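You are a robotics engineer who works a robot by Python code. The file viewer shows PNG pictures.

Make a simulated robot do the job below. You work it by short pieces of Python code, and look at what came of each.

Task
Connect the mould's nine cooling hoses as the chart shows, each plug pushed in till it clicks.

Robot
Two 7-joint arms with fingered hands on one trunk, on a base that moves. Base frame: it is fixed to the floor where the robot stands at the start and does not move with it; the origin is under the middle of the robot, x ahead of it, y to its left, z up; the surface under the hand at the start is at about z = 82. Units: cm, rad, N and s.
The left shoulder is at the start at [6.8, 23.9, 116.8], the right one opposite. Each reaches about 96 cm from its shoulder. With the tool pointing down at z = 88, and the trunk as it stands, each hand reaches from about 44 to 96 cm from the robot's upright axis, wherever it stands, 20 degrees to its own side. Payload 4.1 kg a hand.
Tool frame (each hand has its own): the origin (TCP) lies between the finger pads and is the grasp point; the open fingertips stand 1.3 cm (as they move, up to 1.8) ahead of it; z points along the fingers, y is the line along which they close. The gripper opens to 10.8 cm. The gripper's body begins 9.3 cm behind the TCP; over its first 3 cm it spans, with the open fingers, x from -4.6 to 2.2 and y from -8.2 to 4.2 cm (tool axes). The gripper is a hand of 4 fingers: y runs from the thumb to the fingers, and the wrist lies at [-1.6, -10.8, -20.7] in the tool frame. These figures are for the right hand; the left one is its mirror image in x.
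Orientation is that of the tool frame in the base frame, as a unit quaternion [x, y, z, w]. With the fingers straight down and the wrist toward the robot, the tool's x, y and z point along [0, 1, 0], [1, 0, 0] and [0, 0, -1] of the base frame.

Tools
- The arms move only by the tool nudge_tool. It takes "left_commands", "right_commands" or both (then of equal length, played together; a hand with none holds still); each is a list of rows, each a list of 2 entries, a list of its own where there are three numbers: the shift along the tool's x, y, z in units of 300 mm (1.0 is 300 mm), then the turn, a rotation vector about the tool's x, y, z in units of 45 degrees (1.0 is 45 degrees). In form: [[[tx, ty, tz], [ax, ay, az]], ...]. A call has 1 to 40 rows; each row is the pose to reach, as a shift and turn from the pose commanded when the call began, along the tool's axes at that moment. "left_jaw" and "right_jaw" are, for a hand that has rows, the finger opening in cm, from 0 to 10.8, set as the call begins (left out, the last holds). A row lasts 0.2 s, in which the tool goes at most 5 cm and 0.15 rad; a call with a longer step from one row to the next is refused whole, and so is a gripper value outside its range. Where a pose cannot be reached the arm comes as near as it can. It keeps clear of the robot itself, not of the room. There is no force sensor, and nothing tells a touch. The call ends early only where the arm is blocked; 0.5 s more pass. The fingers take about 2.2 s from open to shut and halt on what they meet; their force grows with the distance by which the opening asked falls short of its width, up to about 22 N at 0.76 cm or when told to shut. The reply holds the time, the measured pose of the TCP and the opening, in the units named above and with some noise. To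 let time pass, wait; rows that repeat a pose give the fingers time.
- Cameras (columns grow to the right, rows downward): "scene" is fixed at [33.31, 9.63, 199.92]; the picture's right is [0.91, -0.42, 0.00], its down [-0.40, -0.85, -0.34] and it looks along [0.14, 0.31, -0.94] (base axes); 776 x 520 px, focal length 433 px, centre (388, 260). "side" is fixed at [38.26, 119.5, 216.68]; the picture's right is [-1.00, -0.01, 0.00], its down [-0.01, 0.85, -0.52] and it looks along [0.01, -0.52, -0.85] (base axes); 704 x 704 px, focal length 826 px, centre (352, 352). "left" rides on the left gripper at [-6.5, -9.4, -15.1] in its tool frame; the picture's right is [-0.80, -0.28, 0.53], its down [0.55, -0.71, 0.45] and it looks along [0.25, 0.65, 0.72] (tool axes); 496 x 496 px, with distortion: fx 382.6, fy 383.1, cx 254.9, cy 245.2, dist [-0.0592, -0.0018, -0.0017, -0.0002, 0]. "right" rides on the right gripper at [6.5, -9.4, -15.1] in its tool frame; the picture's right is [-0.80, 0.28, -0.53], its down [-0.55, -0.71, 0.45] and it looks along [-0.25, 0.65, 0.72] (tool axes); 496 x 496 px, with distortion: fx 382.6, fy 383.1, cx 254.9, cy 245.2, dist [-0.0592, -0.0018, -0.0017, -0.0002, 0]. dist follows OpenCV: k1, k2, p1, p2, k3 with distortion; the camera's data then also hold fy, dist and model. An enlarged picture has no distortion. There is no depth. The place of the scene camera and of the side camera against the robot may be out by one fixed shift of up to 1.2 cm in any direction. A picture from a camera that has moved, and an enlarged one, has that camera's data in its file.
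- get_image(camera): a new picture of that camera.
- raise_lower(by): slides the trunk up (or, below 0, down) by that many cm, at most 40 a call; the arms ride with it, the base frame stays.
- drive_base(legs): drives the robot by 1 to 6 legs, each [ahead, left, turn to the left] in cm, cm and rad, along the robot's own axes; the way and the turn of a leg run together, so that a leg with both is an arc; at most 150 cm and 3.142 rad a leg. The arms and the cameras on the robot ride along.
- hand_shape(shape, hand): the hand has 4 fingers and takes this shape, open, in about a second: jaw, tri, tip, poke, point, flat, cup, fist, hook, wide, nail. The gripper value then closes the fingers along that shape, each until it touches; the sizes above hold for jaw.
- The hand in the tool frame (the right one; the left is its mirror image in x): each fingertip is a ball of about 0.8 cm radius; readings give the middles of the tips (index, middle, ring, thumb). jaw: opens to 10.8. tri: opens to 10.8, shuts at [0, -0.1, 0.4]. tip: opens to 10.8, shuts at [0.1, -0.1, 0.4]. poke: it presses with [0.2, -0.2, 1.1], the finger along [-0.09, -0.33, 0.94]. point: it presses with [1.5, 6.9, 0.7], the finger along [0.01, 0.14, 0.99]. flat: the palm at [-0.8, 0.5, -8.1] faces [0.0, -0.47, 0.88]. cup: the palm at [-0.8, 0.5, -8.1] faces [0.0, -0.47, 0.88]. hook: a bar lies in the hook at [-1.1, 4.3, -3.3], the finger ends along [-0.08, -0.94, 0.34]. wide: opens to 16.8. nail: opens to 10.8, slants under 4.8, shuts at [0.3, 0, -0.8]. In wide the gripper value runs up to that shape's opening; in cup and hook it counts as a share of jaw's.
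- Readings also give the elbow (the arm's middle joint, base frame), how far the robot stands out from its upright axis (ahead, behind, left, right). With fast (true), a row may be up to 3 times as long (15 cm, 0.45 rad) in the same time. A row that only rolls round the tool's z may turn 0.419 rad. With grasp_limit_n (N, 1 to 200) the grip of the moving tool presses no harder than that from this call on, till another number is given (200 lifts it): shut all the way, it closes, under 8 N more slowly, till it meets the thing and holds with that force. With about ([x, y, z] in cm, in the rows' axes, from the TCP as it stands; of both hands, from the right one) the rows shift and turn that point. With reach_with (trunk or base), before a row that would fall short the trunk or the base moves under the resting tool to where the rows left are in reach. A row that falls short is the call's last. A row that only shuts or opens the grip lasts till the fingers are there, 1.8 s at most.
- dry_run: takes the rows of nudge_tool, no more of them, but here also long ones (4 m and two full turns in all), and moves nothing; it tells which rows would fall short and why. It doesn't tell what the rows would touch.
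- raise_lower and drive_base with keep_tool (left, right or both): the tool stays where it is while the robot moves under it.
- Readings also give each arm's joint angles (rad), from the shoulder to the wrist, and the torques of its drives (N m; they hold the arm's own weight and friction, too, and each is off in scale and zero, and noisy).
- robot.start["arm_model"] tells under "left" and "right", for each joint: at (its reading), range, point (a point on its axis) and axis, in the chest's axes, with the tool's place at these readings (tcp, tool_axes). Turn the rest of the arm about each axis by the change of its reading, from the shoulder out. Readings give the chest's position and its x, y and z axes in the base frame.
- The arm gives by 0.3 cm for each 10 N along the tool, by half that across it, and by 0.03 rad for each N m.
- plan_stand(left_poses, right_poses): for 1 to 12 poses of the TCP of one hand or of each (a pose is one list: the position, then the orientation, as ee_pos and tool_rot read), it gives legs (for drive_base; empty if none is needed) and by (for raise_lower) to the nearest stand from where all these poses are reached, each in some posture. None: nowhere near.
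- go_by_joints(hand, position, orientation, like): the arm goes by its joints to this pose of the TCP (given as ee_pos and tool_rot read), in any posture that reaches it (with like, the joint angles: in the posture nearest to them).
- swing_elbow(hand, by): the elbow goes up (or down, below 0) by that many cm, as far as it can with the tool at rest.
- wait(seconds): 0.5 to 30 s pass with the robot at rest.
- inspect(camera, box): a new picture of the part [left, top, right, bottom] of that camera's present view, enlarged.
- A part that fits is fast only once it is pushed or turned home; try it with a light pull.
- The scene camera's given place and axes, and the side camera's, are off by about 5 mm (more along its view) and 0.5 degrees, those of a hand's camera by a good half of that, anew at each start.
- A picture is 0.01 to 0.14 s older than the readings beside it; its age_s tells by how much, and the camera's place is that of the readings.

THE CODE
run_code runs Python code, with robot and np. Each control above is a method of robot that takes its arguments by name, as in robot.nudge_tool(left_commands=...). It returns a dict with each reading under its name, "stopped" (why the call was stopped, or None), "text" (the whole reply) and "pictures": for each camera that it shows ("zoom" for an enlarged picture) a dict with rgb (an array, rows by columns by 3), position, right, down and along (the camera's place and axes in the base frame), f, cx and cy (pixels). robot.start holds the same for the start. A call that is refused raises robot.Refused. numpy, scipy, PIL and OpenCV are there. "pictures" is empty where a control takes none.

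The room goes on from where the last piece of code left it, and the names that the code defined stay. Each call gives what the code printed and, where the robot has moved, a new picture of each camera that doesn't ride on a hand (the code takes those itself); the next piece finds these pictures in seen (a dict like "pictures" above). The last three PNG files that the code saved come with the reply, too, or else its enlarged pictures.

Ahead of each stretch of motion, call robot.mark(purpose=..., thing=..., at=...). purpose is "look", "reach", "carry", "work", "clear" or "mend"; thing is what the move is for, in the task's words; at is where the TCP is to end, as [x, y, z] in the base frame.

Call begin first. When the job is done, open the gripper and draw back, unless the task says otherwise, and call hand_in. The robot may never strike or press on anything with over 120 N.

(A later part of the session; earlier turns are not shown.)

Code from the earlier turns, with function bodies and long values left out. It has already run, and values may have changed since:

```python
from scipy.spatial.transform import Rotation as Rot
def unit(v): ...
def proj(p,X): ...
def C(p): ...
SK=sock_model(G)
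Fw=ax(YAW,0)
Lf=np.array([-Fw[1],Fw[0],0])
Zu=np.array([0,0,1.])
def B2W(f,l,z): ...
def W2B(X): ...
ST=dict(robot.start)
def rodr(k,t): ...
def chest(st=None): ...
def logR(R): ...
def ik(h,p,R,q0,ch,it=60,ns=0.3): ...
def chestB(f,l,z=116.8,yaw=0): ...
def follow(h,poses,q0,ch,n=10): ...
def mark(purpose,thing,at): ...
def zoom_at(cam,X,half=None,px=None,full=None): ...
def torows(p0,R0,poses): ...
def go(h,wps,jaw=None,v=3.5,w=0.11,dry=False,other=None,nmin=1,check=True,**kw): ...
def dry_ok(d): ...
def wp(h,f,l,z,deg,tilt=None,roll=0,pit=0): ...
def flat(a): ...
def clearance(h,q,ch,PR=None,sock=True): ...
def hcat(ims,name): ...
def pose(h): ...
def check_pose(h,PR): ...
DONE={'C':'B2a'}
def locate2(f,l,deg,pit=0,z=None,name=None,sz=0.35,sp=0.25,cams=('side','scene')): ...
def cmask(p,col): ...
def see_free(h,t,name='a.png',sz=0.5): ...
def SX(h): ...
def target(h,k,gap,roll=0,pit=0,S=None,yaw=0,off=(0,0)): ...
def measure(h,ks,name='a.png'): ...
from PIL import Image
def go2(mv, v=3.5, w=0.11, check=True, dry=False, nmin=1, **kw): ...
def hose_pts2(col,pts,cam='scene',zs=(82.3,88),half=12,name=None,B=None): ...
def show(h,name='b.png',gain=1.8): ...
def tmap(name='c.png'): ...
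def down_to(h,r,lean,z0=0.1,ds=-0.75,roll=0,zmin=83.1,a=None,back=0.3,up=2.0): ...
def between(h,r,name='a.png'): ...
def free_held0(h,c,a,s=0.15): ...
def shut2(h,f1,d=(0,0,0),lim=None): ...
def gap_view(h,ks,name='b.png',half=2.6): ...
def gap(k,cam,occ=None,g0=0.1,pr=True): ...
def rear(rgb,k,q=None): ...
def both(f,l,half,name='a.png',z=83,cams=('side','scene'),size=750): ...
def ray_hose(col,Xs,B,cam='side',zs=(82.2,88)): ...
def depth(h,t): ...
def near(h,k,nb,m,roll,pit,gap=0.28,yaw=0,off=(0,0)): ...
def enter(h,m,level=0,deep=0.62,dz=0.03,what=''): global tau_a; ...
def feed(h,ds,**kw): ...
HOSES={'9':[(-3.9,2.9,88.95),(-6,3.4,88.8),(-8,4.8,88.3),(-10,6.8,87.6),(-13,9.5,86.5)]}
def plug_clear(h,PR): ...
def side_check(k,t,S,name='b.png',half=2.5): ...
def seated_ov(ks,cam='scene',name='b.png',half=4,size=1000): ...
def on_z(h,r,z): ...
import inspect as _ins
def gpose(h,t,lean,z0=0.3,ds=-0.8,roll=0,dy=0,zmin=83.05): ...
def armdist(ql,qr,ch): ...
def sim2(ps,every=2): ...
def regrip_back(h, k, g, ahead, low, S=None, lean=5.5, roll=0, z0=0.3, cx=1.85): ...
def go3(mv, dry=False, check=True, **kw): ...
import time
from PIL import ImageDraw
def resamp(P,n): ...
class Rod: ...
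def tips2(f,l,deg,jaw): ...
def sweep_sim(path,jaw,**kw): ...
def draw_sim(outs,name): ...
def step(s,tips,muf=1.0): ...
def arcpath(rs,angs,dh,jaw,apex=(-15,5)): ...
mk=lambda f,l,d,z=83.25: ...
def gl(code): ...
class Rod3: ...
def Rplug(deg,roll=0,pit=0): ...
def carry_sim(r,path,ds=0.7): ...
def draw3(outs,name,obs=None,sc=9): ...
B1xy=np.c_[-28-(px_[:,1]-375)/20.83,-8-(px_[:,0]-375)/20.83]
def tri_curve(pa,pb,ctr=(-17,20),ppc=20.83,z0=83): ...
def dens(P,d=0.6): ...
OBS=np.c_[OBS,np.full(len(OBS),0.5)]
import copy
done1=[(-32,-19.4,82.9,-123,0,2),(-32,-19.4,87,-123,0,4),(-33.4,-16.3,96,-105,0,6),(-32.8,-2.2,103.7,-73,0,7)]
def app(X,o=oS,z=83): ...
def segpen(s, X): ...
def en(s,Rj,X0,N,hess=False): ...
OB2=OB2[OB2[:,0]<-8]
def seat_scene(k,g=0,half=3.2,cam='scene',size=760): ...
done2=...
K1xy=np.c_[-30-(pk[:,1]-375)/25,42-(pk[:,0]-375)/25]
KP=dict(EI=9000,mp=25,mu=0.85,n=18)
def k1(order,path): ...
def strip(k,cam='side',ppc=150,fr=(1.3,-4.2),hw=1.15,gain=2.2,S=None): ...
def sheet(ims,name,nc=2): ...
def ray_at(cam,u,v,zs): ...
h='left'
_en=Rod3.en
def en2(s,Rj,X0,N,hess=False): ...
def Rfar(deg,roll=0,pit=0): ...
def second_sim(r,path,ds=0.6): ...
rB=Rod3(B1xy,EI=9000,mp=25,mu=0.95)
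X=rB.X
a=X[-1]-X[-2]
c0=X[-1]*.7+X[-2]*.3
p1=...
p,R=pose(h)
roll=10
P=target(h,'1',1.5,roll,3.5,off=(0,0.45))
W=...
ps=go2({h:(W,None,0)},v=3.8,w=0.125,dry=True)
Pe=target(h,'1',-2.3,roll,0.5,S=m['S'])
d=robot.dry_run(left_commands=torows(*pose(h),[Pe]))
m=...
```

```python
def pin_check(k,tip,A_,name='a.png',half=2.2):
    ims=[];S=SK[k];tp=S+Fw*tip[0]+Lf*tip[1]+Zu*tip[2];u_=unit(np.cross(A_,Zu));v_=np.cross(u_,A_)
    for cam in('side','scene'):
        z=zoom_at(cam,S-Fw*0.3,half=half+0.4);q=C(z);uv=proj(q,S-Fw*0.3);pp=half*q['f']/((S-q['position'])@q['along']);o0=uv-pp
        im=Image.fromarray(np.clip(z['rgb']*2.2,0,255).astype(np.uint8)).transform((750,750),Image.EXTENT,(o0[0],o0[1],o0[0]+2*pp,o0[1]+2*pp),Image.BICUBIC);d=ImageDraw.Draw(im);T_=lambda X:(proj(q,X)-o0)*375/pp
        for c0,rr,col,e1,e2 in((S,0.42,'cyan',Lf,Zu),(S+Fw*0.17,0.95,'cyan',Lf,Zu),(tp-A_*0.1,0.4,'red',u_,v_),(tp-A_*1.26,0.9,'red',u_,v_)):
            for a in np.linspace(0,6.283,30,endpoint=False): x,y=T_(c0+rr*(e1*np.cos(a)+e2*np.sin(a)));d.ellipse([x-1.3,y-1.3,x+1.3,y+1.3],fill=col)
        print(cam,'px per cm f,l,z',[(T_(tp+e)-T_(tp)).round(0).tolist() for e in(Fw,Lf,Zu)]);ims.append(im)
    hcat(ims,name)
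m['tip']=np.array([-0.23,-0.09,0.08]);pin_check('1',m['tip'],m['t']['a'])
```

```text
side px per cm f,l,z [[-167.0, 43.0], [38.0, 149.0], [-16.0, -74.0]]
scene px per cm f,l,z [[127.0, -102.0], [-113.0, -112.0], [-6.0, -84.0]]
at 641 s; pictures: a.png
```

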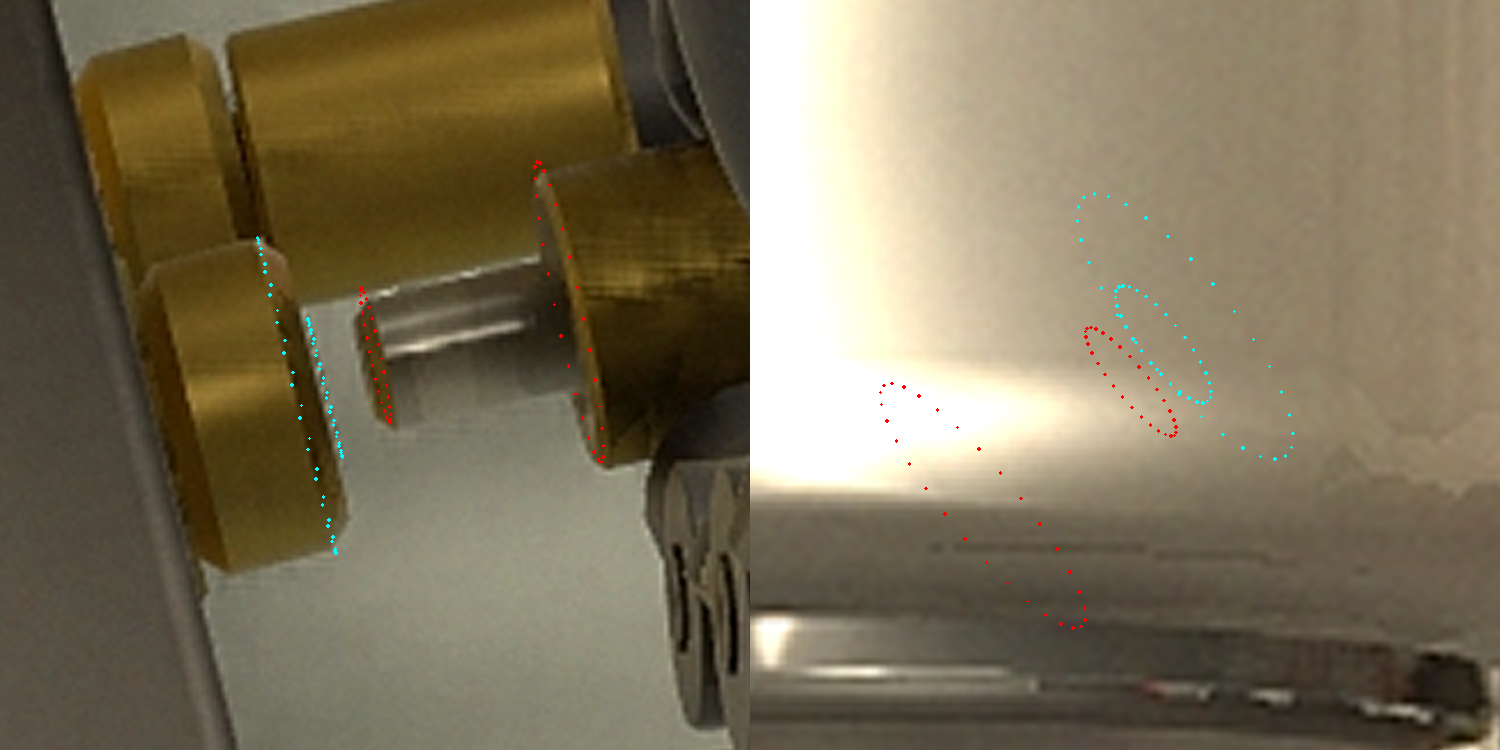

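```python
m['tip']=np.array([-0.25,-0.06,0.02])
enter(h,m,level=2.0,dz=0.03,what='the blue plug into socket 1');hcat([strip('1',fr=(1.3,-3.5))],'a.png')
```

```text
feed: asked [0.875 0.06  0.121] went [ 0.846 -0.037  0.208] force change [3.4 1.2 0.1] total [3.4 1.2 0.1] w 1.09
at 642 s; pictures: scene, side, a.png
```

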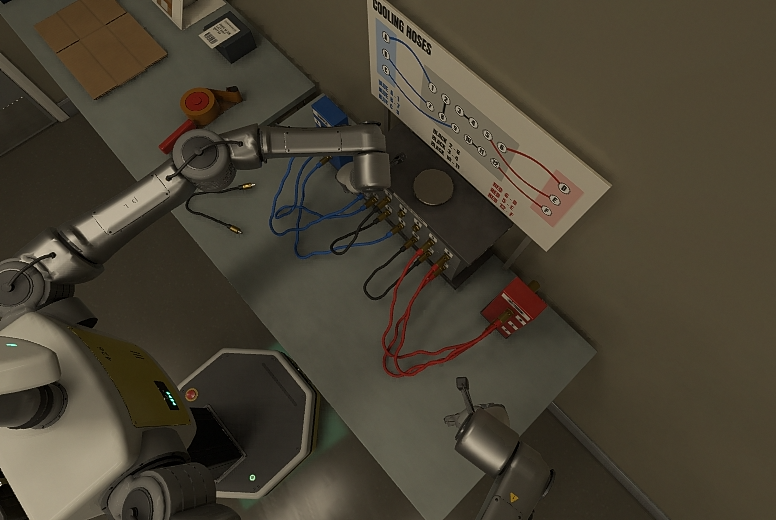

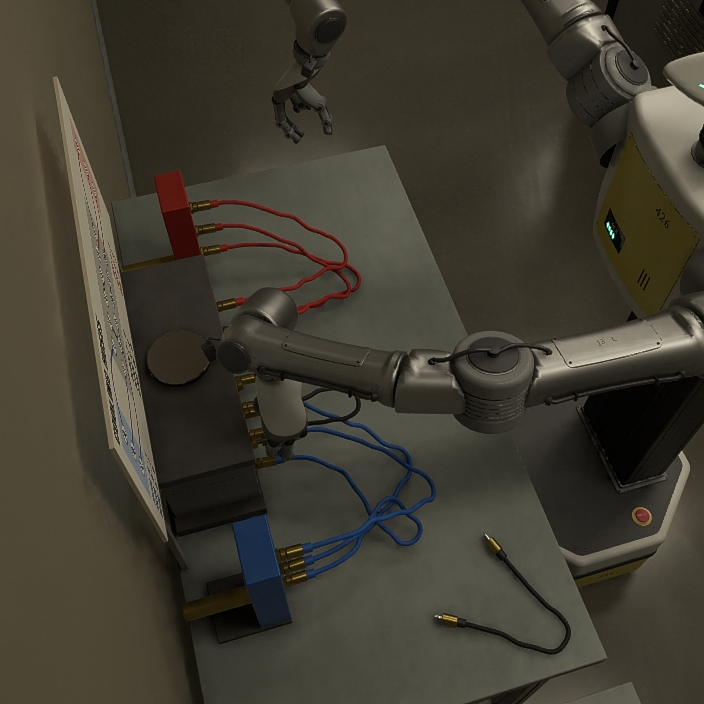

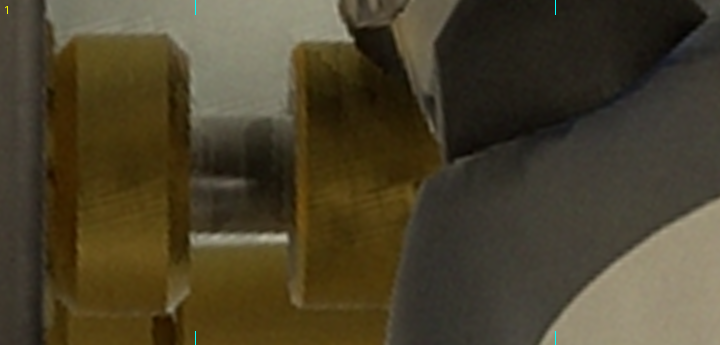

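```python
feed(h,[(0.4,0,0,.6),(0.8,0,0,1.1),(1.15,0,0,1.2),(1.45,0,0,1.2)])
print(ST[h+'_fingertips']);sheet([strip('1'),strip('1',cam='scene')],'a.png');show(h)
```

```text
feed: asked [ 1.455 -0.     0.066] went [0.922 0.018 0.146] force change [15.2  0.3  0.5] total [18.4  1.7  0.9] w 1.12
[[-0.99, 1.25, 0.37], [1.02, 1.31, 0.32], [2.67, -0.53, -7.1], [-0.04, -1.46, 0.29]]
at 644 s; pictures: scene, side, a.png, b.png
```

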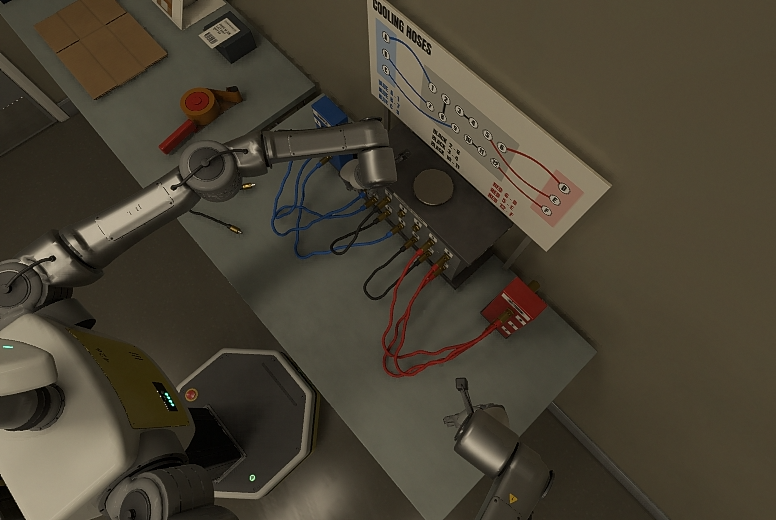

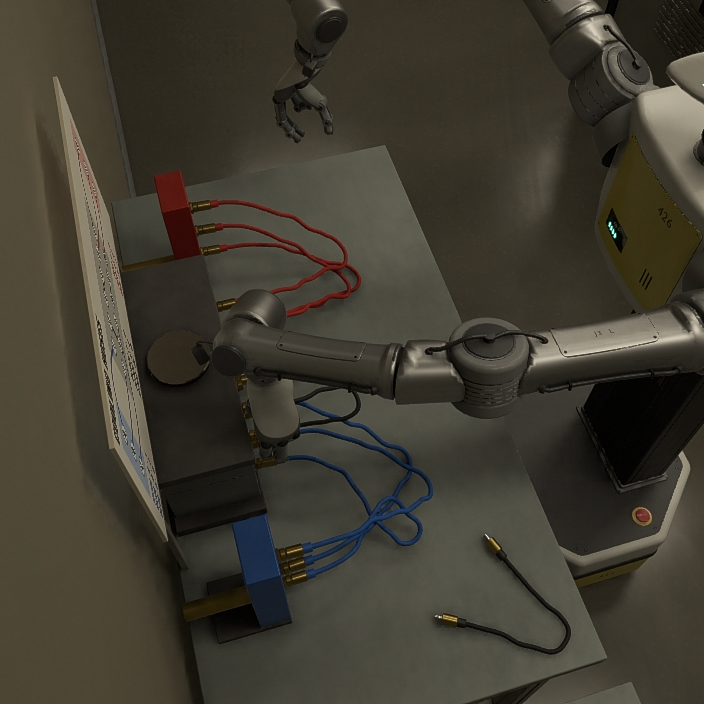

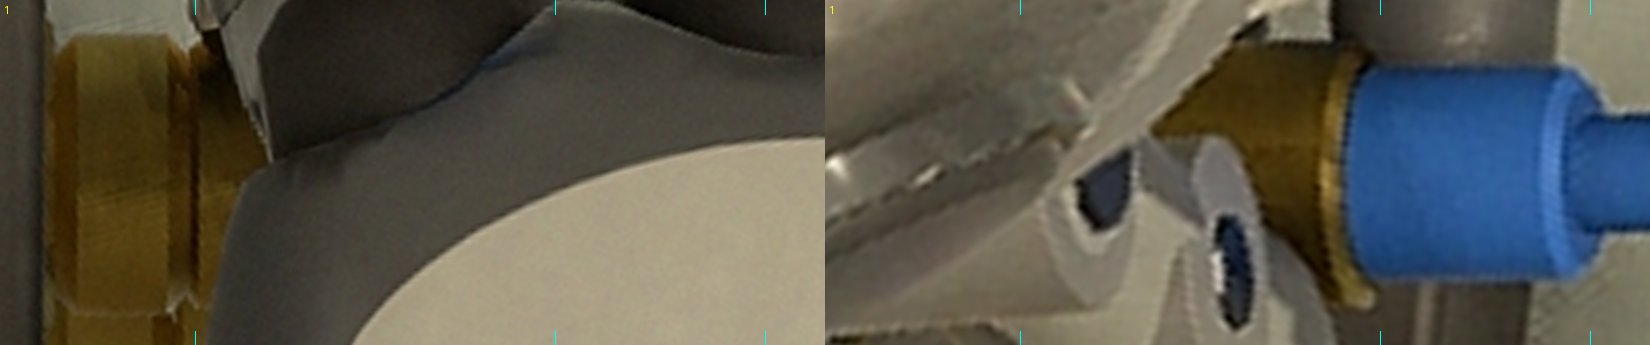

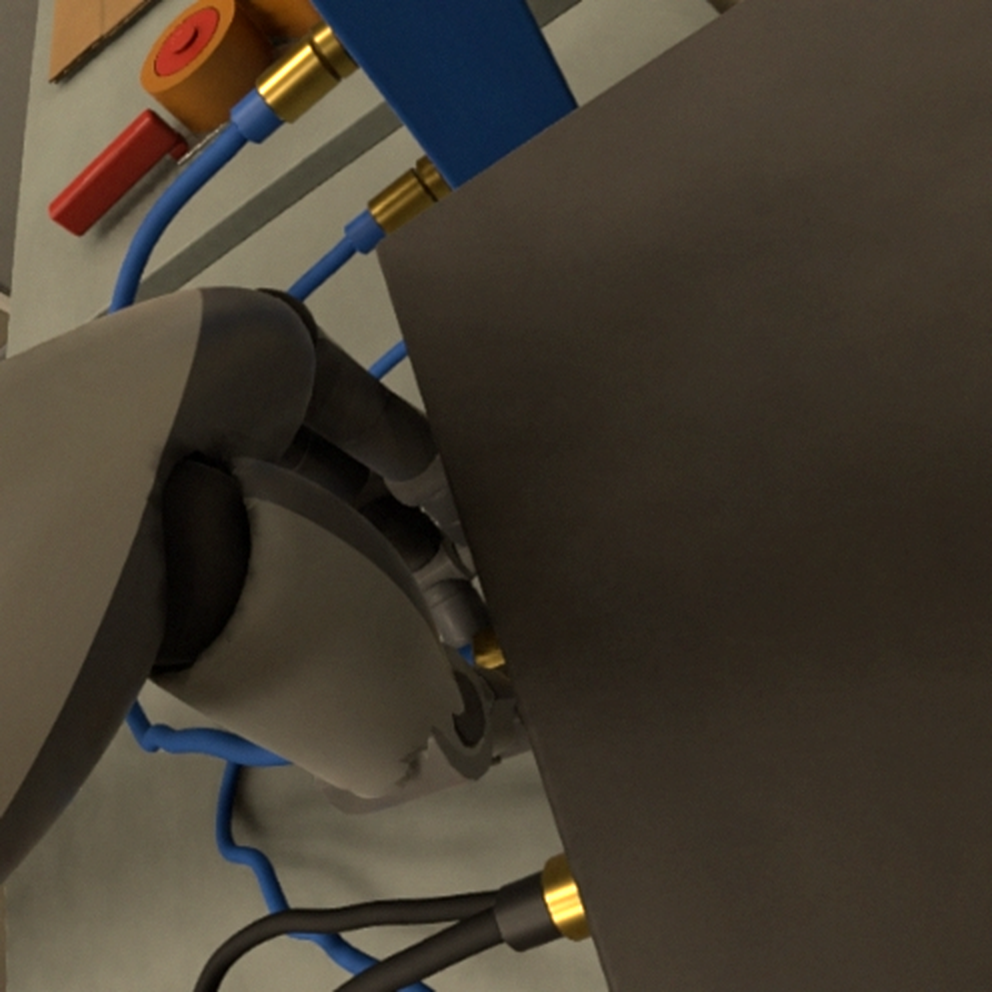

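```python
mark('work','light pull on the plug in socket 1',pose(h)[0]-Fw*0.6)
feed(h,[(-0.5,0,0),(-1.05,0,0)]);sheet([strip('1'),strip('1',cam='scene')],'a.png')
```

```text
feed: asked [-1.05 -0.    0.  ] went [-0.122  0.128 -0.102] force change [-23.   -0.8  -1.8] total [-4.4  0.4 -1.4] w 1.12
at 645 s; pictures: scene, side, a.png
```

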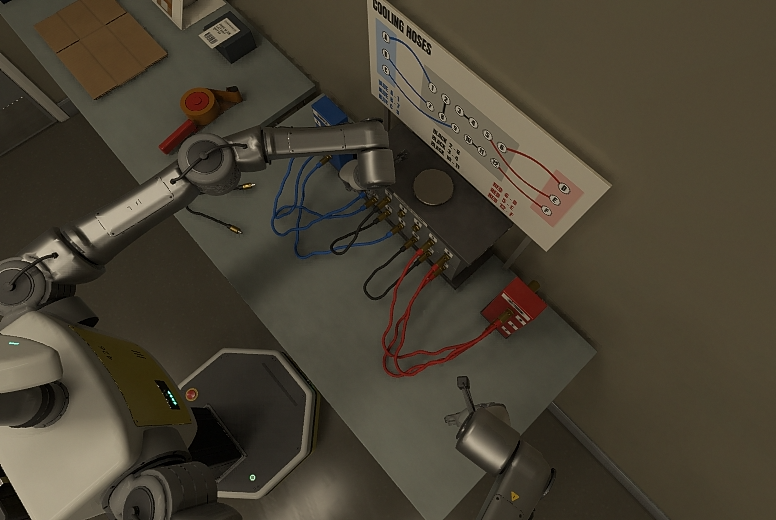

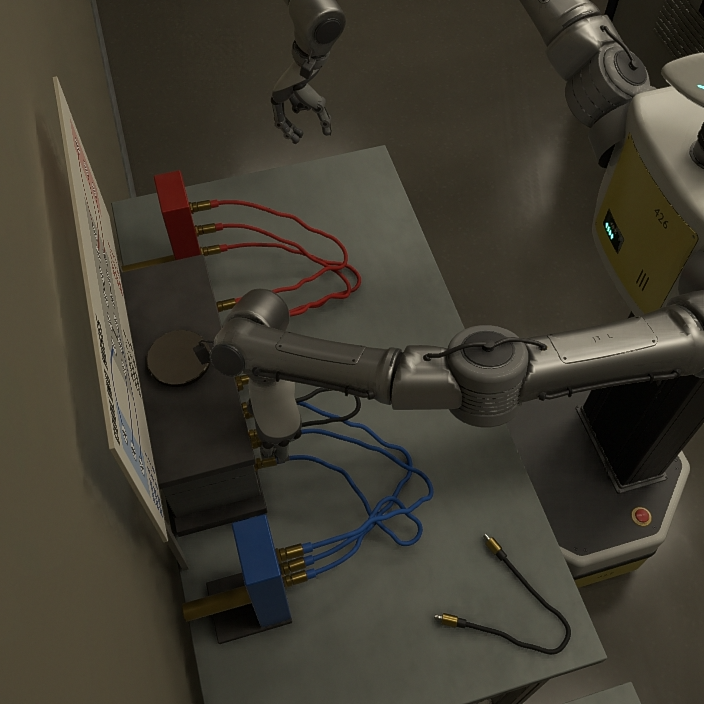

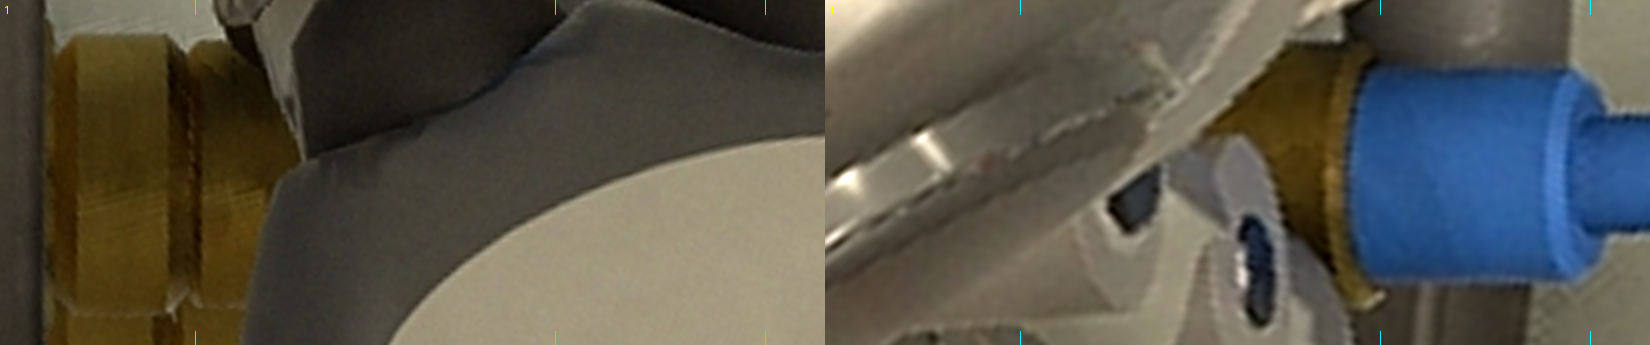

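```python
DONE['1']='B1a';Bm=np.c_[Fw,Lf,Zu];Dm=np.diag([1.,-1,-1])
def hang(pit,roll,**kw):
    r3=Rod3(K1xy,**{**KP,**kw});r3.p=r3.p+[0,0,60];r3.X=r3.fk(r3.Rj)[0];r3.N*=0
    carry_sim(r3,[(0,0,140,-28,0,0),(0,0,140,0,0,0),(0,0,140,0,roll,pit)],ds=5)
    for _ in range(4): r3.step(r3.p,r3.R)
    X,Rs=r3.fk(r3.Rj);return X-[0,0,140],Rs[-1]
HG={}
for pit in(0,15,30,45):
    for rl in(-15,10,30,50):
        X,Rf=HG[pit,rl]=hang(pit,rl);c=X[-1]-Rf[:,0]*1.2;e=Rot.from_matrix(Rf).as_euler('ZYX',degrees=True);print(pit,rl,'free plug',c.round(1),'hd %.0f pitch %.0f roll %.0f'%(e[0],-e[1],e[2]),'low',X[:,2].min().round(1))
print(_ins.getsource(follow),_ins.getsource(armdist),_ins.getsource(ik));print([j['range'] for j in robot.start['arm_model']['right']['joints']] if 'joints' in robot.start['arm_model']['right'] else robot.start['arm_model']['right'])
```

```text
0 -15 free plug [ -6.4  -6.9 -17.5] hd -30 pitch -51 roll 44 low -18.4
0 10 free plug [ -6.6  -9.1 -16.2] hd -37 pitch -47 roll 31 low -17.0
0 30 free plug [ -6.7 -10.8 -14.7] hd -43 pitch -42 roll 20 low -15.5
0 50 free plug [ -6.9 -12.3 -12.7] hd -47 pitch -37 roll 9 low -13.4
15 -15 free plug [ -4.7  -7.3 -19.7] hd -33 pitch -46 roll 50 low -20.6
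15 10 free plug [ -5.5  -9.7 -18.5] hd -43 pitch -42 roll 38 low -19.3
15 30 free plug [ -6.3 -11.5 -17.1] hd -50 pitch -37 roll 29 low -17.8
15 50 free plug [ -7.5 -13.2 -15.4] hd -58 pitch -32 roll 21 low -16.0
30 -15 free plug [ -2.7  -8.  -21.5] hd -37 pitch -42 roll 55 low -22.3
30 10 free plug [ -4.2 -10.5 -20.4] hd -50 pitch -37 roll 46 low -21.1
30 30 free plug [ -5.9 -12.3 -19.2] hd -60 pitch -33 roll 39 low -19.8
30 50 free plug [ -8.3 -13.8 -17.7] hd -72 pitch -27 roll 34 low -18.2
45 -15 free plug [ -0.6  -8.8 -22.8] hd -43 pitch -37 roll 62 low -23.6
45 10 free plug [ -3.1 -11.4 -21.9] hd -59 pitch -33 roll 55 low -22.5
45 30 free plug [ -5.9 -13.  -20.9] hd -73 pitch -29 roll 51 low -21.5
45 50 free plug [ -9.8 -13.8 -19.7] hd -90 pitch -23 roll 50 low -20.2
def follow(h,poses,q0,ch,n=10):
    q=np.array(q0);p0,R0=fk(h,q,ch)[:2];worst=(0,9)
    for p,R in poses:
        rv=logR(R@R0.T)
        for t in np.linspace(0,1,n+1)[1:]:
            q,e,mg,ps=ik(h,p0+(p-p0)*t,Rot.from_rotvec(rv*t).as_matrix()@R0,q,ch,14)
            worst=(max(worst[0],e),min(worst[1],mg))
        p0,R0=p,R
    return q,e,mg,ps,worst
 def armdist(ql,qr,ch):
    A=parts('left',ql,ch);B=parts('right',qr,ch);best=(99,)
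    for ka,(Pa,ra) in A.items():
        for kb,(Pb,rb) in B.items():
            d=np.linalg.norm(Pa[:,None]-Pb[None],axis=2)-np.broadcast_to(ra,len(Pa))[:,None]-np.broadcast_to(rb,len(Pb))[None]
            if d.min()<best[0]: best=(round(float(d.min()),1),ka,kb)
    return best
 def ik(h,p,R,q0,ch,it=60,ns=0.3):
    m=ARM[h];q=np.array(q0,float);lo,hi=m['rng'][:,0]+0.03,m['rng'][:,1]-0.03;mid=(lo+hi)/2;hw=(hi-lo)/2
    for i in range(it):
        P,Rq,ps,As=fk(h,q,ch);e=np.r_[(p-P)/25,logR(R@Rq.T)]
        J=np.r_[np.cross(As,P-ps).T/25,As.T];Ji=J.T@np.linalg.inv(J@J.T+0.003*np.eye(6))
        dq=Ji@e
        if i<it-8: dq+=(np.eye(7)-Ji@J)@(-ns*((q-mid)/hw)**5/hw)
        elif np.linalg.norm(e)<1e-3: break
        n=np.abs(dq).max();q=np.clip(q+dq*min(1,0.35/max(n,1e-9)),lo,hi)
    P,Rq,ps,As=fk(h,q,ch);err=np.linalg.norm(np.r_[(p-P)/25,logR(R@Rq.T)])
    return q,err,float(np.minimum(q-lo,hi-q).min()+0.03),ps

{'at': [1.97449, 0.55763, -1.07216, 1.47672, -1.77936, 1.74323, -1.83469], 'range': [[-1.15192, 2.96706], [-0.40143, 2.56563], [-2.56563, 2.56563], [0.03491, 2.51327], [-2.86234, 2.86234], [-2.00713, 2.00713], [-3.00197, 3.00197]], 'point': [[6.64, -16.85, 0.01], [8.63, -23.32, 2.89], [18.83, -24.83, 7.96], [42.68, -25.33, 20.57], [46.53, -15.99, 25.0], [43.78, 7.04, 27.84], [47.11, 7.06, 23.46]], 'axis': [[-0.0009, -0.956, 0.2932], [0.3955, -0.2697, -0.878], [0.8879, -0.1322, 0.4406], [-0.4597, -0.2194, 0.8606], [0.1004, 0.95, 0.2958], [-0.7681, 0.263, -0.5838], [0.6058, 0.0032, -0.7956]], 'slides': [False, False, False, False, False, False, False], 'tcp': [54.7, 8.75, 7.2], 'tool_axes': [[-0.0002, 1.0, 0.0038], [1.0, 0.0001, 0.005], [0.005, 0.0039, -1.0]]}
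at 645 s; pictures: none, as the robot has not moved
```

```python
def Lpose(c,deg,roll,pit,tilt=2):
    Rp=Bm@Rplug(deg,roll,pit)@Dm@rodr(np.array([0,1.,0]),np.radians(-tilt));return B2W(*c)-Rp@np.array([-0.75,-0.2,0.35]),Rp
def Rgrip(c,d,ref,psi,tilt=3):
    # c,d: plug centre and direction (bench); ref: the plug's own up; psi: roll to the finger side
    Rf=np.c_[d,np.cross(ref,d),ref];Rp=Bm@Rf@Dm@rodr(np.array([1.,0,0]),np.radians(psi))@rodr(np.array([0,1.,0]),np.radians(tilt));return B2W(*c)-Rp@np.array([0.72,-0.15,0.3]),Rp
print(np.degrees(logR(Lpose((0,0,90),-20,25,0,5)[1]@wp('left',0,0,0,-20,tilt=5,roll=-25)[1].T)),np.degrees(logR(Rgrip((0,0,90),np.array([1.,0,0]),np.array([0,0,1.]),40,5)[1]@wp('right',0,0,0,0,tilt=5,roll=40)[1].T)))
qL0=np.array([1.7,1.0,-1.8,1.8,-1.7,1.4,-0.7]);qR0=np.array([1.3,1.2,-1.5,1.6,-1.3,1.2,-1.1])
def handover(base,c,hL,pit,rl,psi,z=122,pr=False):
    ch=chestB(*base,z);PL=Lpose(c,hL,rl,pit);ql,el,ml,_=ik('left',*PL,qL0,ch,40);X,Rf=HG[pit,rl];Q=Rot.from_euler('Z',hL,degrees=True).as_matrix();X=X@Q.T+c;Rf=Q@Rf
    cf=X[-1]-Rf[:,0]*1.2;PR=Rgrip(cf,Rf[:,0],Rf[:,2],psi);qr,er,mr,psr=ik('right',*PR,qR0,ch,40)
    if el>0.01 or er>0.01: return None
    cl=clearance('right',qr,ch,sock=False);return dict(ml=ml,mr=mr,ql=ql,qr=qr,cf=cf,ad=armdist(ql,qr,ch)[0],cl=min(v[1] for v in cl.values()),PL=PL,PR=PR,el=W2B(psr[3]))
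res=[];t0=time.time()
for c in[(-20,12,118),(-20,0,118),(-26,22,112),(-14,10,120)]:
    for hL in(0,15,30):
        for pit,rl in((0,10),(0,30),(0,50),(15,-15),(15,10),(15,30),(30,-15),(30,10)):
            for psi in(0,25,50):
                o_=handover((-70.5,3),np.array(c,float),hL,pit,rl,psi)
                if o_: res.append((min(o_['ml'],o_['mr']),c,hL,pit,rl,psi,o_))
res.sort(key=lambda x:-x[0]);print(time.time()-t0,len(res))
for x in res[:25]: o_=x[-1];print(round(x[0],2),x[1:6],'L',o_['ql'].round(1),'R',o_['qr'].round(1),'plug',o_['cf'].round(0),'arms',o_['ad'],'clear',o_['cl'],'elbow',o_['el'].round(0))
```

```text
[ 0. -0. -0.] [ 0. -0.  0.]
7.6037797927856445 285
0.68 ((-14, 10, 120), 15, 0, 50, 50) L [ 1.9  1.1 -1.5  1.7 -1.1  1.3 -0.3] R [ 1.4  1.1 -1.4  1.8 -0.9  1.1 -0.1] plug [-17.  -4. 107.] arms 21.9 clear 15.4 elbow [-34. -47. 126.]
0.66 ((-14, 10, 120), 30, 0, 50, 50) L [ 1.9  1.1 -1.5  1.8 -1.2  1.3  0. ] R [ 1.4  1.  -1.5  1.5 -0.7  1.3 -0.5] plug [-14.  -4. 107.] arms 21.9 clear 12.0 elbow [-31. -43. 127.]
0.65 ((-14, 10, 120), 0, 0, 50, 25) L [ 1.8  1.1 -1.5  1.7 -1.   1.4 -0.6] R [ 1.5  1.  -1.5  1.7 -0.8  1.3  0.1] plug [-21.  -2. 107.] arms 18.4 clear 17.4 elbow [-30. -42. 130.]
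0.63 ((-20, 0, 118), 30, 0, 50, 50) L [ 1.9  0.9 -1.5  1.9 -1.2  1.3  0.4] R [ 1.3  1.3 -1.4  1.7 -0.8  1.3 -0.6] plug [-20. -14. 105.] arms 21.9 clear 11.9 elbow [-39. -51. 127.]
0.58 ((-20, 0, 118), 0, 15, 30, 0) L [ 2.1  0.8 -1.6  1.8 -1.3  1.4 -0.1] R [ 1.4  1.2 -1.5  1.9 -0.9  1.3  0.1] plug [-26. -11. 101.] arms 14.2 clear 15.9 elbow [-36. -49. 127.]
0.58 ((-20, 12, 118), 0, 0, 50, 25) L [ 1.8  1.2 -1.5  1.9 -1.1  1.3 -0.5] R [ 1.5  1.  -1.5  1.9 -0.9  1.2  0.3] plug [-27.  -0. 105.] arms 18.8 clear 19.7 elbow [-30. -42. 129.]
0.55 ((-14, 10, 120), 0, 15, 30, 0) L [ 2.1  1.  -1.6  1.8 -1.3  1.5 -0.4] R [ 1.5  0.9 -1.5  1.7 -0.8  1.3  0.2] plug [-20.  -1. 103.] arms 14.2 clear 13.3 elbow [-29. -40. 128.]
0.54 ((-20, 0, 118), 15, 15, 30, 25) L [ 2.2  0.7 -1.6  1.8 -1.2  1.5  0.2] R [ 1.2  1.3 -1.4  1.9 -0.9  1.1 -0.2] plug [-23. -13. 101.] arms 19.8 clear 15.8 elbow [-41. -53. 125.]
0.54 ((-20, 12, 118), 15, 0, 50, 25) L [ 1.8  1.2 -1.5  2.  -1.1  1.3 -0.2] R [ 1.6  0.9 -1.5  1.7 -0.8  1.4 -0.1] plug [-23.  -2. 105.] arms 18.0 clear 15.7 elbow [-29. -40. 130.]
0.54 ((-14, 10, 120), 0, 15, 30, 25) L [ 2.1  1.  -1.6  1.8 -1.3  1.5 -0.4] R [ 1.3  1.1 -1.4  2.  -1.1  0.9  0.4] plug [-20.  -1. 103.] arms 20.2 clear 17.7 elbow [-34. -47. 125.]
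0.54 ((-20, 0, 118), 15, 15, 30, 0) L [ 2.2  0.7 -1.6  1.8 -1.2  1.5  0.2] R [ 1.5  1.1 -1.6  1.7 -0.9  1.5 -0.2] plug [-23. -13. 101.] arms 14.6 clear 12.1 elbow [-34. -46. 129.]
0.53 ((-20, 0, 118), 0, 0, 50, 25) L [ 1.9  0.9 -1.5  1.8 -1.1  1.3 -0.3] R [ 1.4  1.3 -1.5  2.  -0.9  1.3  0.1] plug [-27. -12. 105.] arms 18.2 clear 19.2 elbow [-39. -51. 130.]
0.53 ((-20, 0, 118), 15, 0, 50, 50) L [ 1.9  0.9 -1.5  1.9 -1.2  1.3  0. ] R [ 1.2  1.4 -1.4  2.  -0.8  1.1 -0.3] plug [-23. -14. 105.] arms 21.9 clear 17.7 elbow [-44. -54. 127.]
0.52 ((-20, 12, 118), 15, 15, 30, 0) L [ 2.1  1.  -1.7  2.  -1.3  1.5  0. ] R [ 1.5  0.9 -1.6  1.7 -0.9  1.4 -0. ] plug [-23.  -1. 101.] arms 14.3 clear 12.1 elbow [-28. -38. 127.]
0.52 ((-20, 12, 118), 15, 15, 30, 25) L [ 2.1  1.  -1.7  2.  -1.3  1.5  0. ] R [ 1.3  1.1 -1.4  1.9 -1.   1.   0.1] plug [-23.  -1. 101.] arms 20.0 clear 15.7 elbow [-33. -46. 123.]
0.52 ((-20, 12, 118), 15, 0, 50, 50) L [ 1.8  1.2 -1.5  2.  -1.1  1.3 -0.2] R [ 1.3  1.1 -1.4  2.  -1.   1.   0. ] plug [-23.  -2. 105.] arms 21.9 clear 18.5 elbow [-35. -48. 125.]
0.52 ((-20, 0, 118), 15, 0, 50, 25) L [ 1.9  0.9 -1.5  1.9 -1.2  1.3  0. ] R [ 1.5  1.2 -1.6  1.8 -0.8  1.5 -0.3] plug [-23. -14. 105.] arms 18.0 clear 15.4 elbow [-36. -48. 131.]
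0.51 ((-14, 10, 120), 15, 15, 30, 25) L [ 2.1  0.9 -1.7  1.8 -1.3  1.5 -0.1] R [ 1.3  1.1 -1.4  1.8 -0.9  1.1 -0.1] plug [-17.  -3. 103.] arms 19.8 clear 12.2 elbow [-32. -46. 125.]
0.51 ((-14, 10, 120), 15, 15, 30, 50) L [ 2.1  0.9 -1.7  1.8 -1.3  1.5 -0.1] R [ 1.1  1.2 -1.3  2.  -1.   0.6 -0.1] plug [-17.  -3. 103.] arms 24.7 clear 15.8 elbow [-38. -51. 121.]
0.51 ((-14, 10, 120), 15, 15, 30, 0) L [ 2.1  0.9 -1.7  1.8 -1.3  1.5 -0.1] R [ 1.6  0.8 -1.6  1.5 -0.8  1.5 -0.2] plug [-17.  -3. 103.] arms 14.5 clear 10.0 elbow [-27. -37. 129.]
0.51 ((-20, 0, 118), 15, 0, 30, 25) L [ 2.1  0.7 -1.7  1.7 -1.   1.5 -0.1] R [ 1.4  1.2 -1.5  1.8 -0.8  1.4 -0.4] plug [-24. -12. 103.] arms 17.7 clear 12.9 elbow [-37. -50. 127.]
0.51 ((-20, 0, 118), 15, 0, 30, 50) L [ 2.1  0.7 -1.7  1.7 -1.   1.5 -0.1] R [ 1.   1.4 -1.3  2.  -0.7  1.  -0.4] plug [-24. -12. 103.] arms 22.9 clear 16.9 elbow [-45. -55. 124.]
0.51 ((-14, 10, 120), 15, 0, 50, 25) L [ 1.9  1.1 -1.5  1.7 -1.1  1.3 -0.3] R [ 1.6  0.9 -1.6  1.5 -0.7  1.5 -0.2] plug [-17.  -4. 107.] arms 18.0 clear 14.4 elbow [-29. -39. 131.]
0.51 ((-20, 0, 118), 30, 0, 30, 50) L [ 2.1  0.7 -1.7  1.6 -1.   1.5  0.2] R [ 1.2  1.3 -1.4  1.7 -0.7  1.3 -0.7] plug [-20. -13. 103.] arms 22.9 clear 9.9 elbow [-40. -52. 124.]
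0.51 ((-20, 0, 118), 30, 15, 30, 25) L [ 2.2  0.6 -1.7  1.7 -1.2  1.5  0.4] R [ 1.3  1.2 -1.5  1.7 -0.8  1.3 -0.5] plug [-20. -13. 101.] arms 20.2 clear 10.0 elbow [-37. -50. 125.]
at 645 s; pictures: none, as the robot has not moved
```

```python
tkL=locate2(-22.6,45.7,-28,sz=0.1,name='a.png')
h='left';p,R=pose(h);G=gpose(h,tkL,5,ds=-0.65);PRE=(G[0]-flat(tkL['a'])*2.5+Zu*4.3,G[1])
HOSES['A']=[(-3.8,34,101),(-12,32,97.5),(-20,29,92),(-26,25,89),(-20,19,92),(-10,15,96),(-3.8,13.75,97)]
W=[(p-R[:,2]*2.5-Fw*1.3,R),wp(h,-7,17,104,-2,tilt=5,roll=-10),wp(h,-15,31,105,-14,tilt=5,roll=-6),wp(h,-22.5,44,97,-25,tilt=5),PRE]
ps=go2({h:(W,2.8,2)},v=4.5,w=0.135,dry=True);sim2(ps,2);print([plug_clear(h,P_) for P_ in ps[h][3:]+[G]])
```

```text
[-22.545  45.776  82.852] hd -29.3 pitch -1.9 inl 119 [98, 94]
16 rows: every row is in reach
left fingertips at the last pose, as now bent (base frame): [[20.1, 88.2, 87.3], [18.4, 88.6, 87.1], [15.6, 87.4, 94.5], [18.7, 85.8, 87.3]]
0  left [-1.6 13.9 97.3] e0.00 mg0.31 hand:('plate', 0.8) (34.0, 'wrist', 'cam')
2  left [-2.5 14.1 98.9] e0.00 mg0.28 hand:('plate', 1.4) (33.7, 'wrist', 'cam')
4  left [ -7.2  17.2 104. ] e0.00 mg0.25 hand:('plate', 6.3) (35.5, 'wrist', 'cam')
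6  left [-11.8  24.6 104.8] e0.00 mg0.28 hand:('supply', 10.8) (42.6, 'wrist', 'cam')
8  left [-15.8  32.4 104.9] e0.00 mg0.33 hand:('sA', 13.9) (50.7, 'wrist', 'cam')
10  left [-19.7  39.5 101.5] e0.00 mg0.43 hand:('sA', 17.9) (58.7, 'wrist', 'cam')
12  left [-23.1  44.9  95.6] e0.00 mg0.51 hand:('bench', 15.4) (66.5, 'wrist', 'cam')
14  left [-25.   47.2  88.9] e0.00 mg0.51 hand:('bench', 8.7) (70.7, 'cam', 'cam')
15  left [-25.3  47.4  87.5] e0.00 mg0.52 hand:('bench', 7.3) (71.3, 'cam', 'cam')
[{}, {}, {}, {}, {}, {}, {}, {}, {}, {}, {}, {}, {}, {}]
at 645 s; pictures: scene, side, a.png
```

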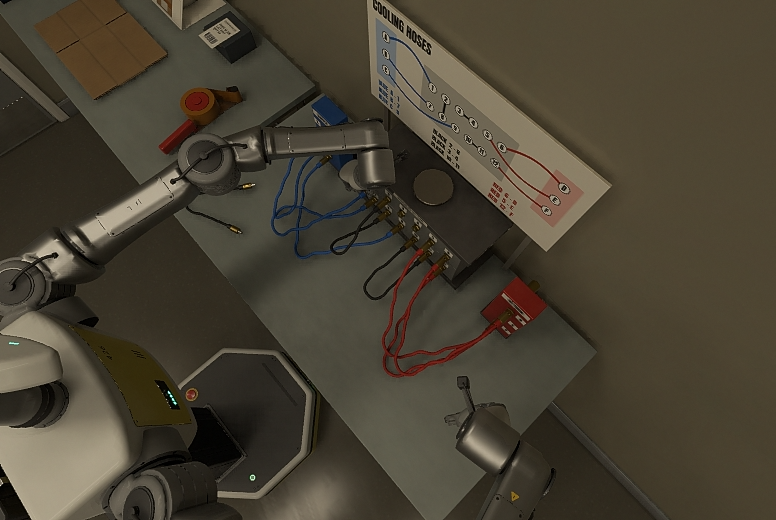

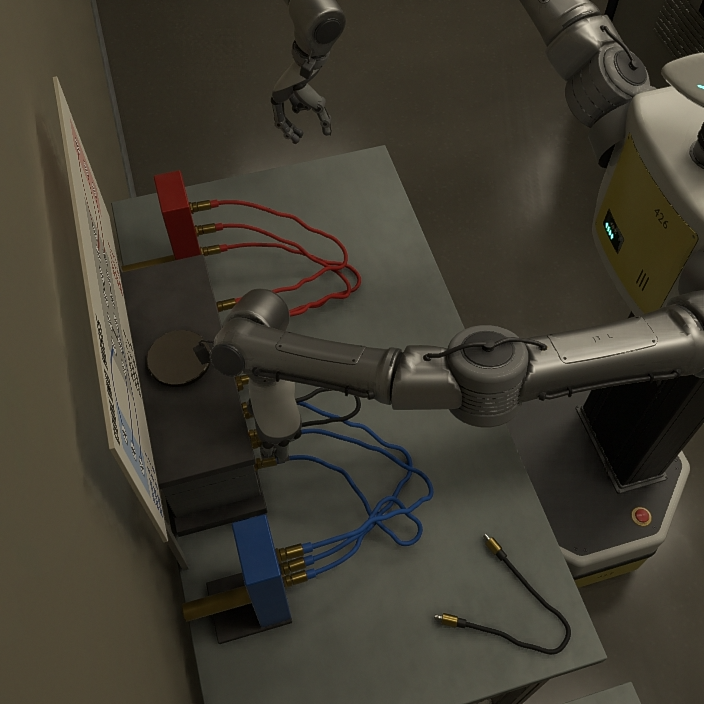

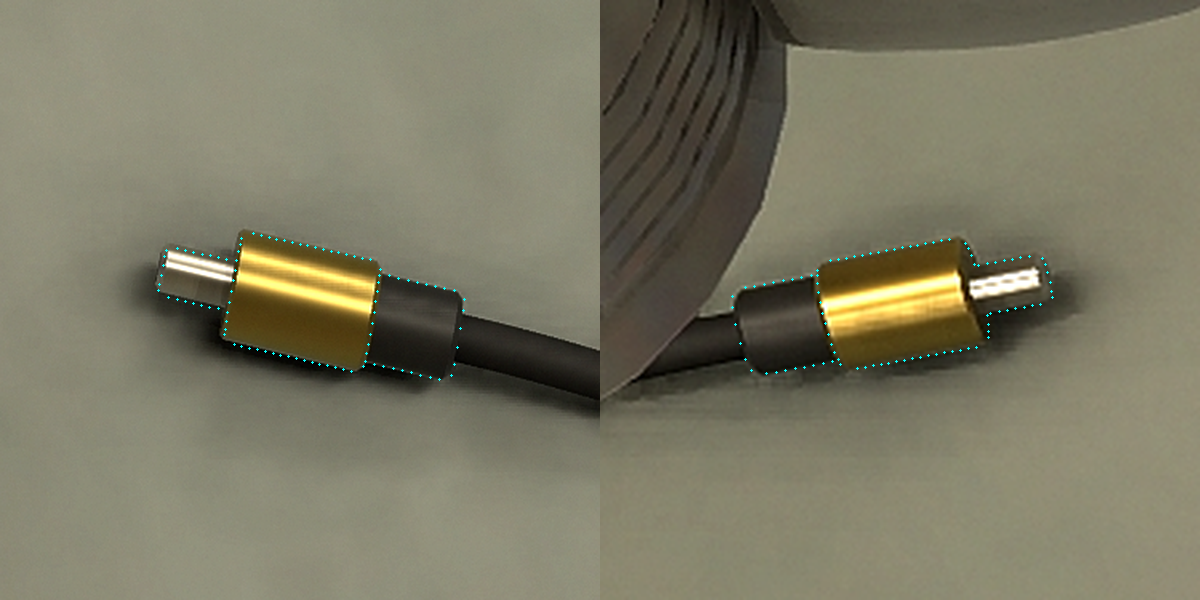

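```python
mark('reach','plug of the black hose 3-4',G[0])
go2({h:(W,2.8,2)},v=4.5,w=0.135,check=False)
r=see_free(h,tkL,sz=0.1);print(W2B(r['c']),W2B(tkL['c']));sheet([strip('1'),strip('A')],'b.png')
```

```text
left n=16 at [-25.691  47.417  87.527] err [-0.426 -0.002  0.054] rot [-0.005  0.01  -0.001] w 2.95
  seen q 0.78:  in tool: c [-3.367  0.08   4.837] tilt 4.3 yaw -0.4 | bench [-22.41   45.625  82.969] hd -29.8 pitch 0.2
[-22.41   45.625  82.969] [-22.545  45.776  82.852]
at 649 s; pictures: scene, side, a.png, b.png
```

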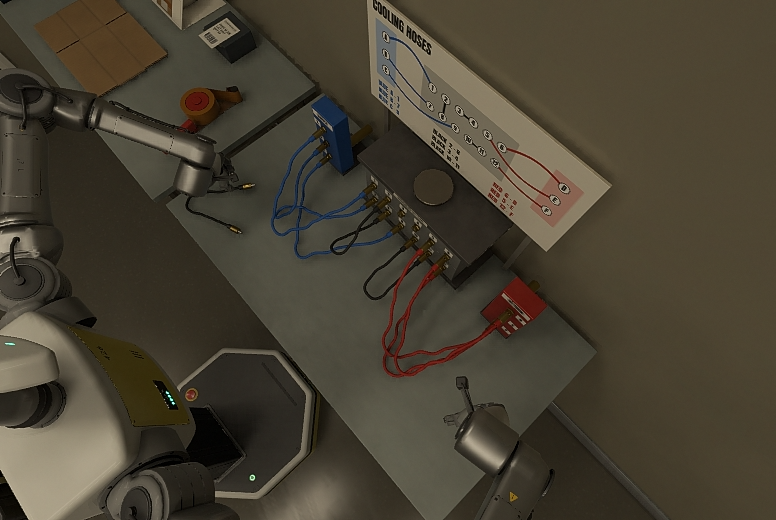

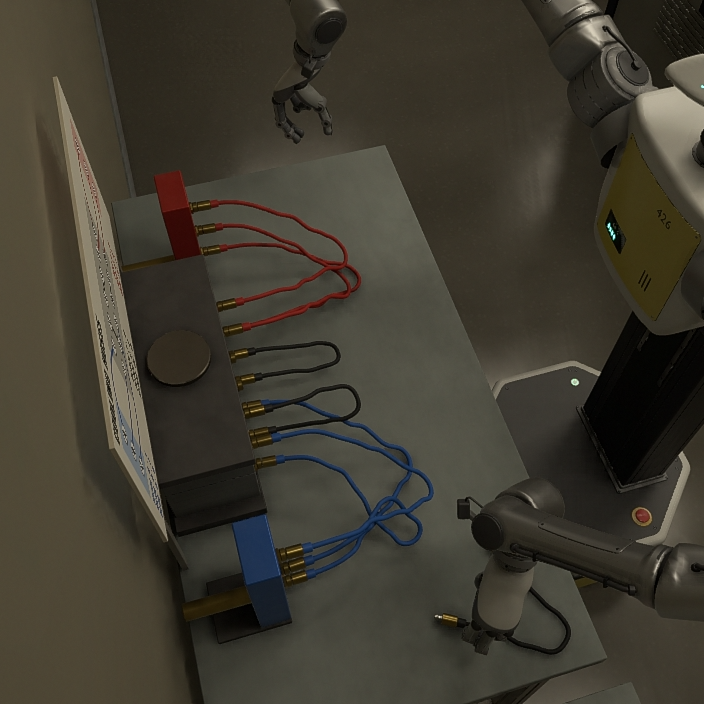

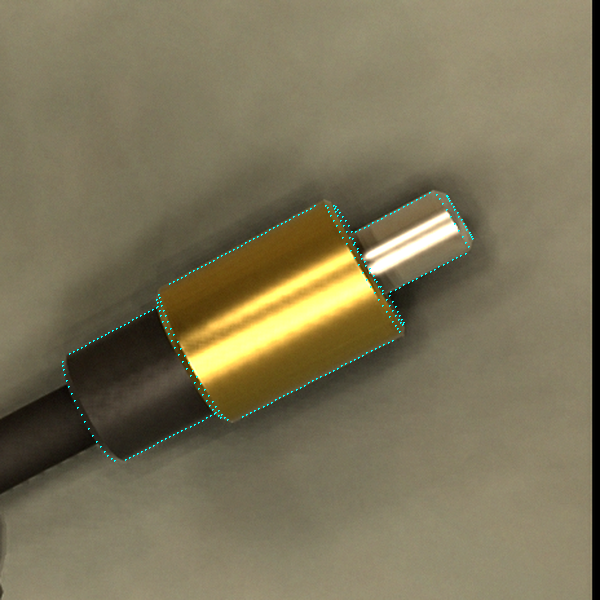

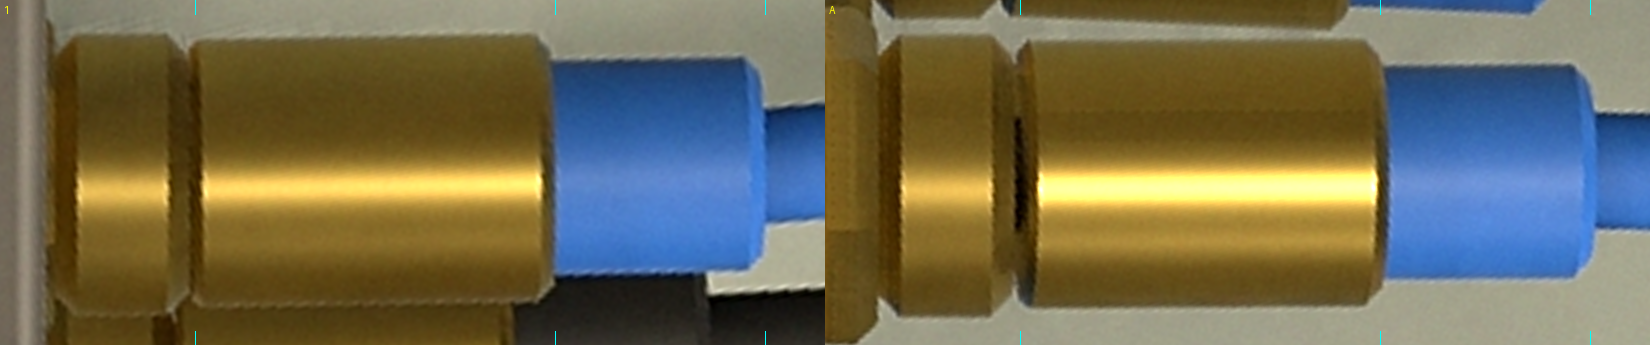

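```python
f1=down_to(h,r,4.5,z0=0.3,ds=-0.62,zmin=82.95,back=0.3,up=1.8);print(f1['H']);hcat([seat_scene('A'),seat_scene('B')],'b.png')
```

```text
left n=5 at [-22.999  46.178  83.293] err [-0.08   0.147  0.027] rot [ 0.    -0.001 -0.003] w 3.02
  force [ 0.3  0.  -1.3]
  free q 0.80 w 3.02  in tool: c [-0.615 -0.178  0.464] tilt 4.3 yaw 0.2 | bench [-22.524  45.699  82.879] hd -29.8 pitch 0.2
  axis at the thumb (y,z) [-0.18   0.418] s -0.62 tips below the axis (index, middle, thumb) [-0.085  0.078 -0.139] tips y [ 2.21  2.16 -2.26]
(array([-0.615, -0.178,  0.464]), array([-0.997,  0.003,  0.076]))
at 651 s; pictures: scene, side, a.png, b.png
```

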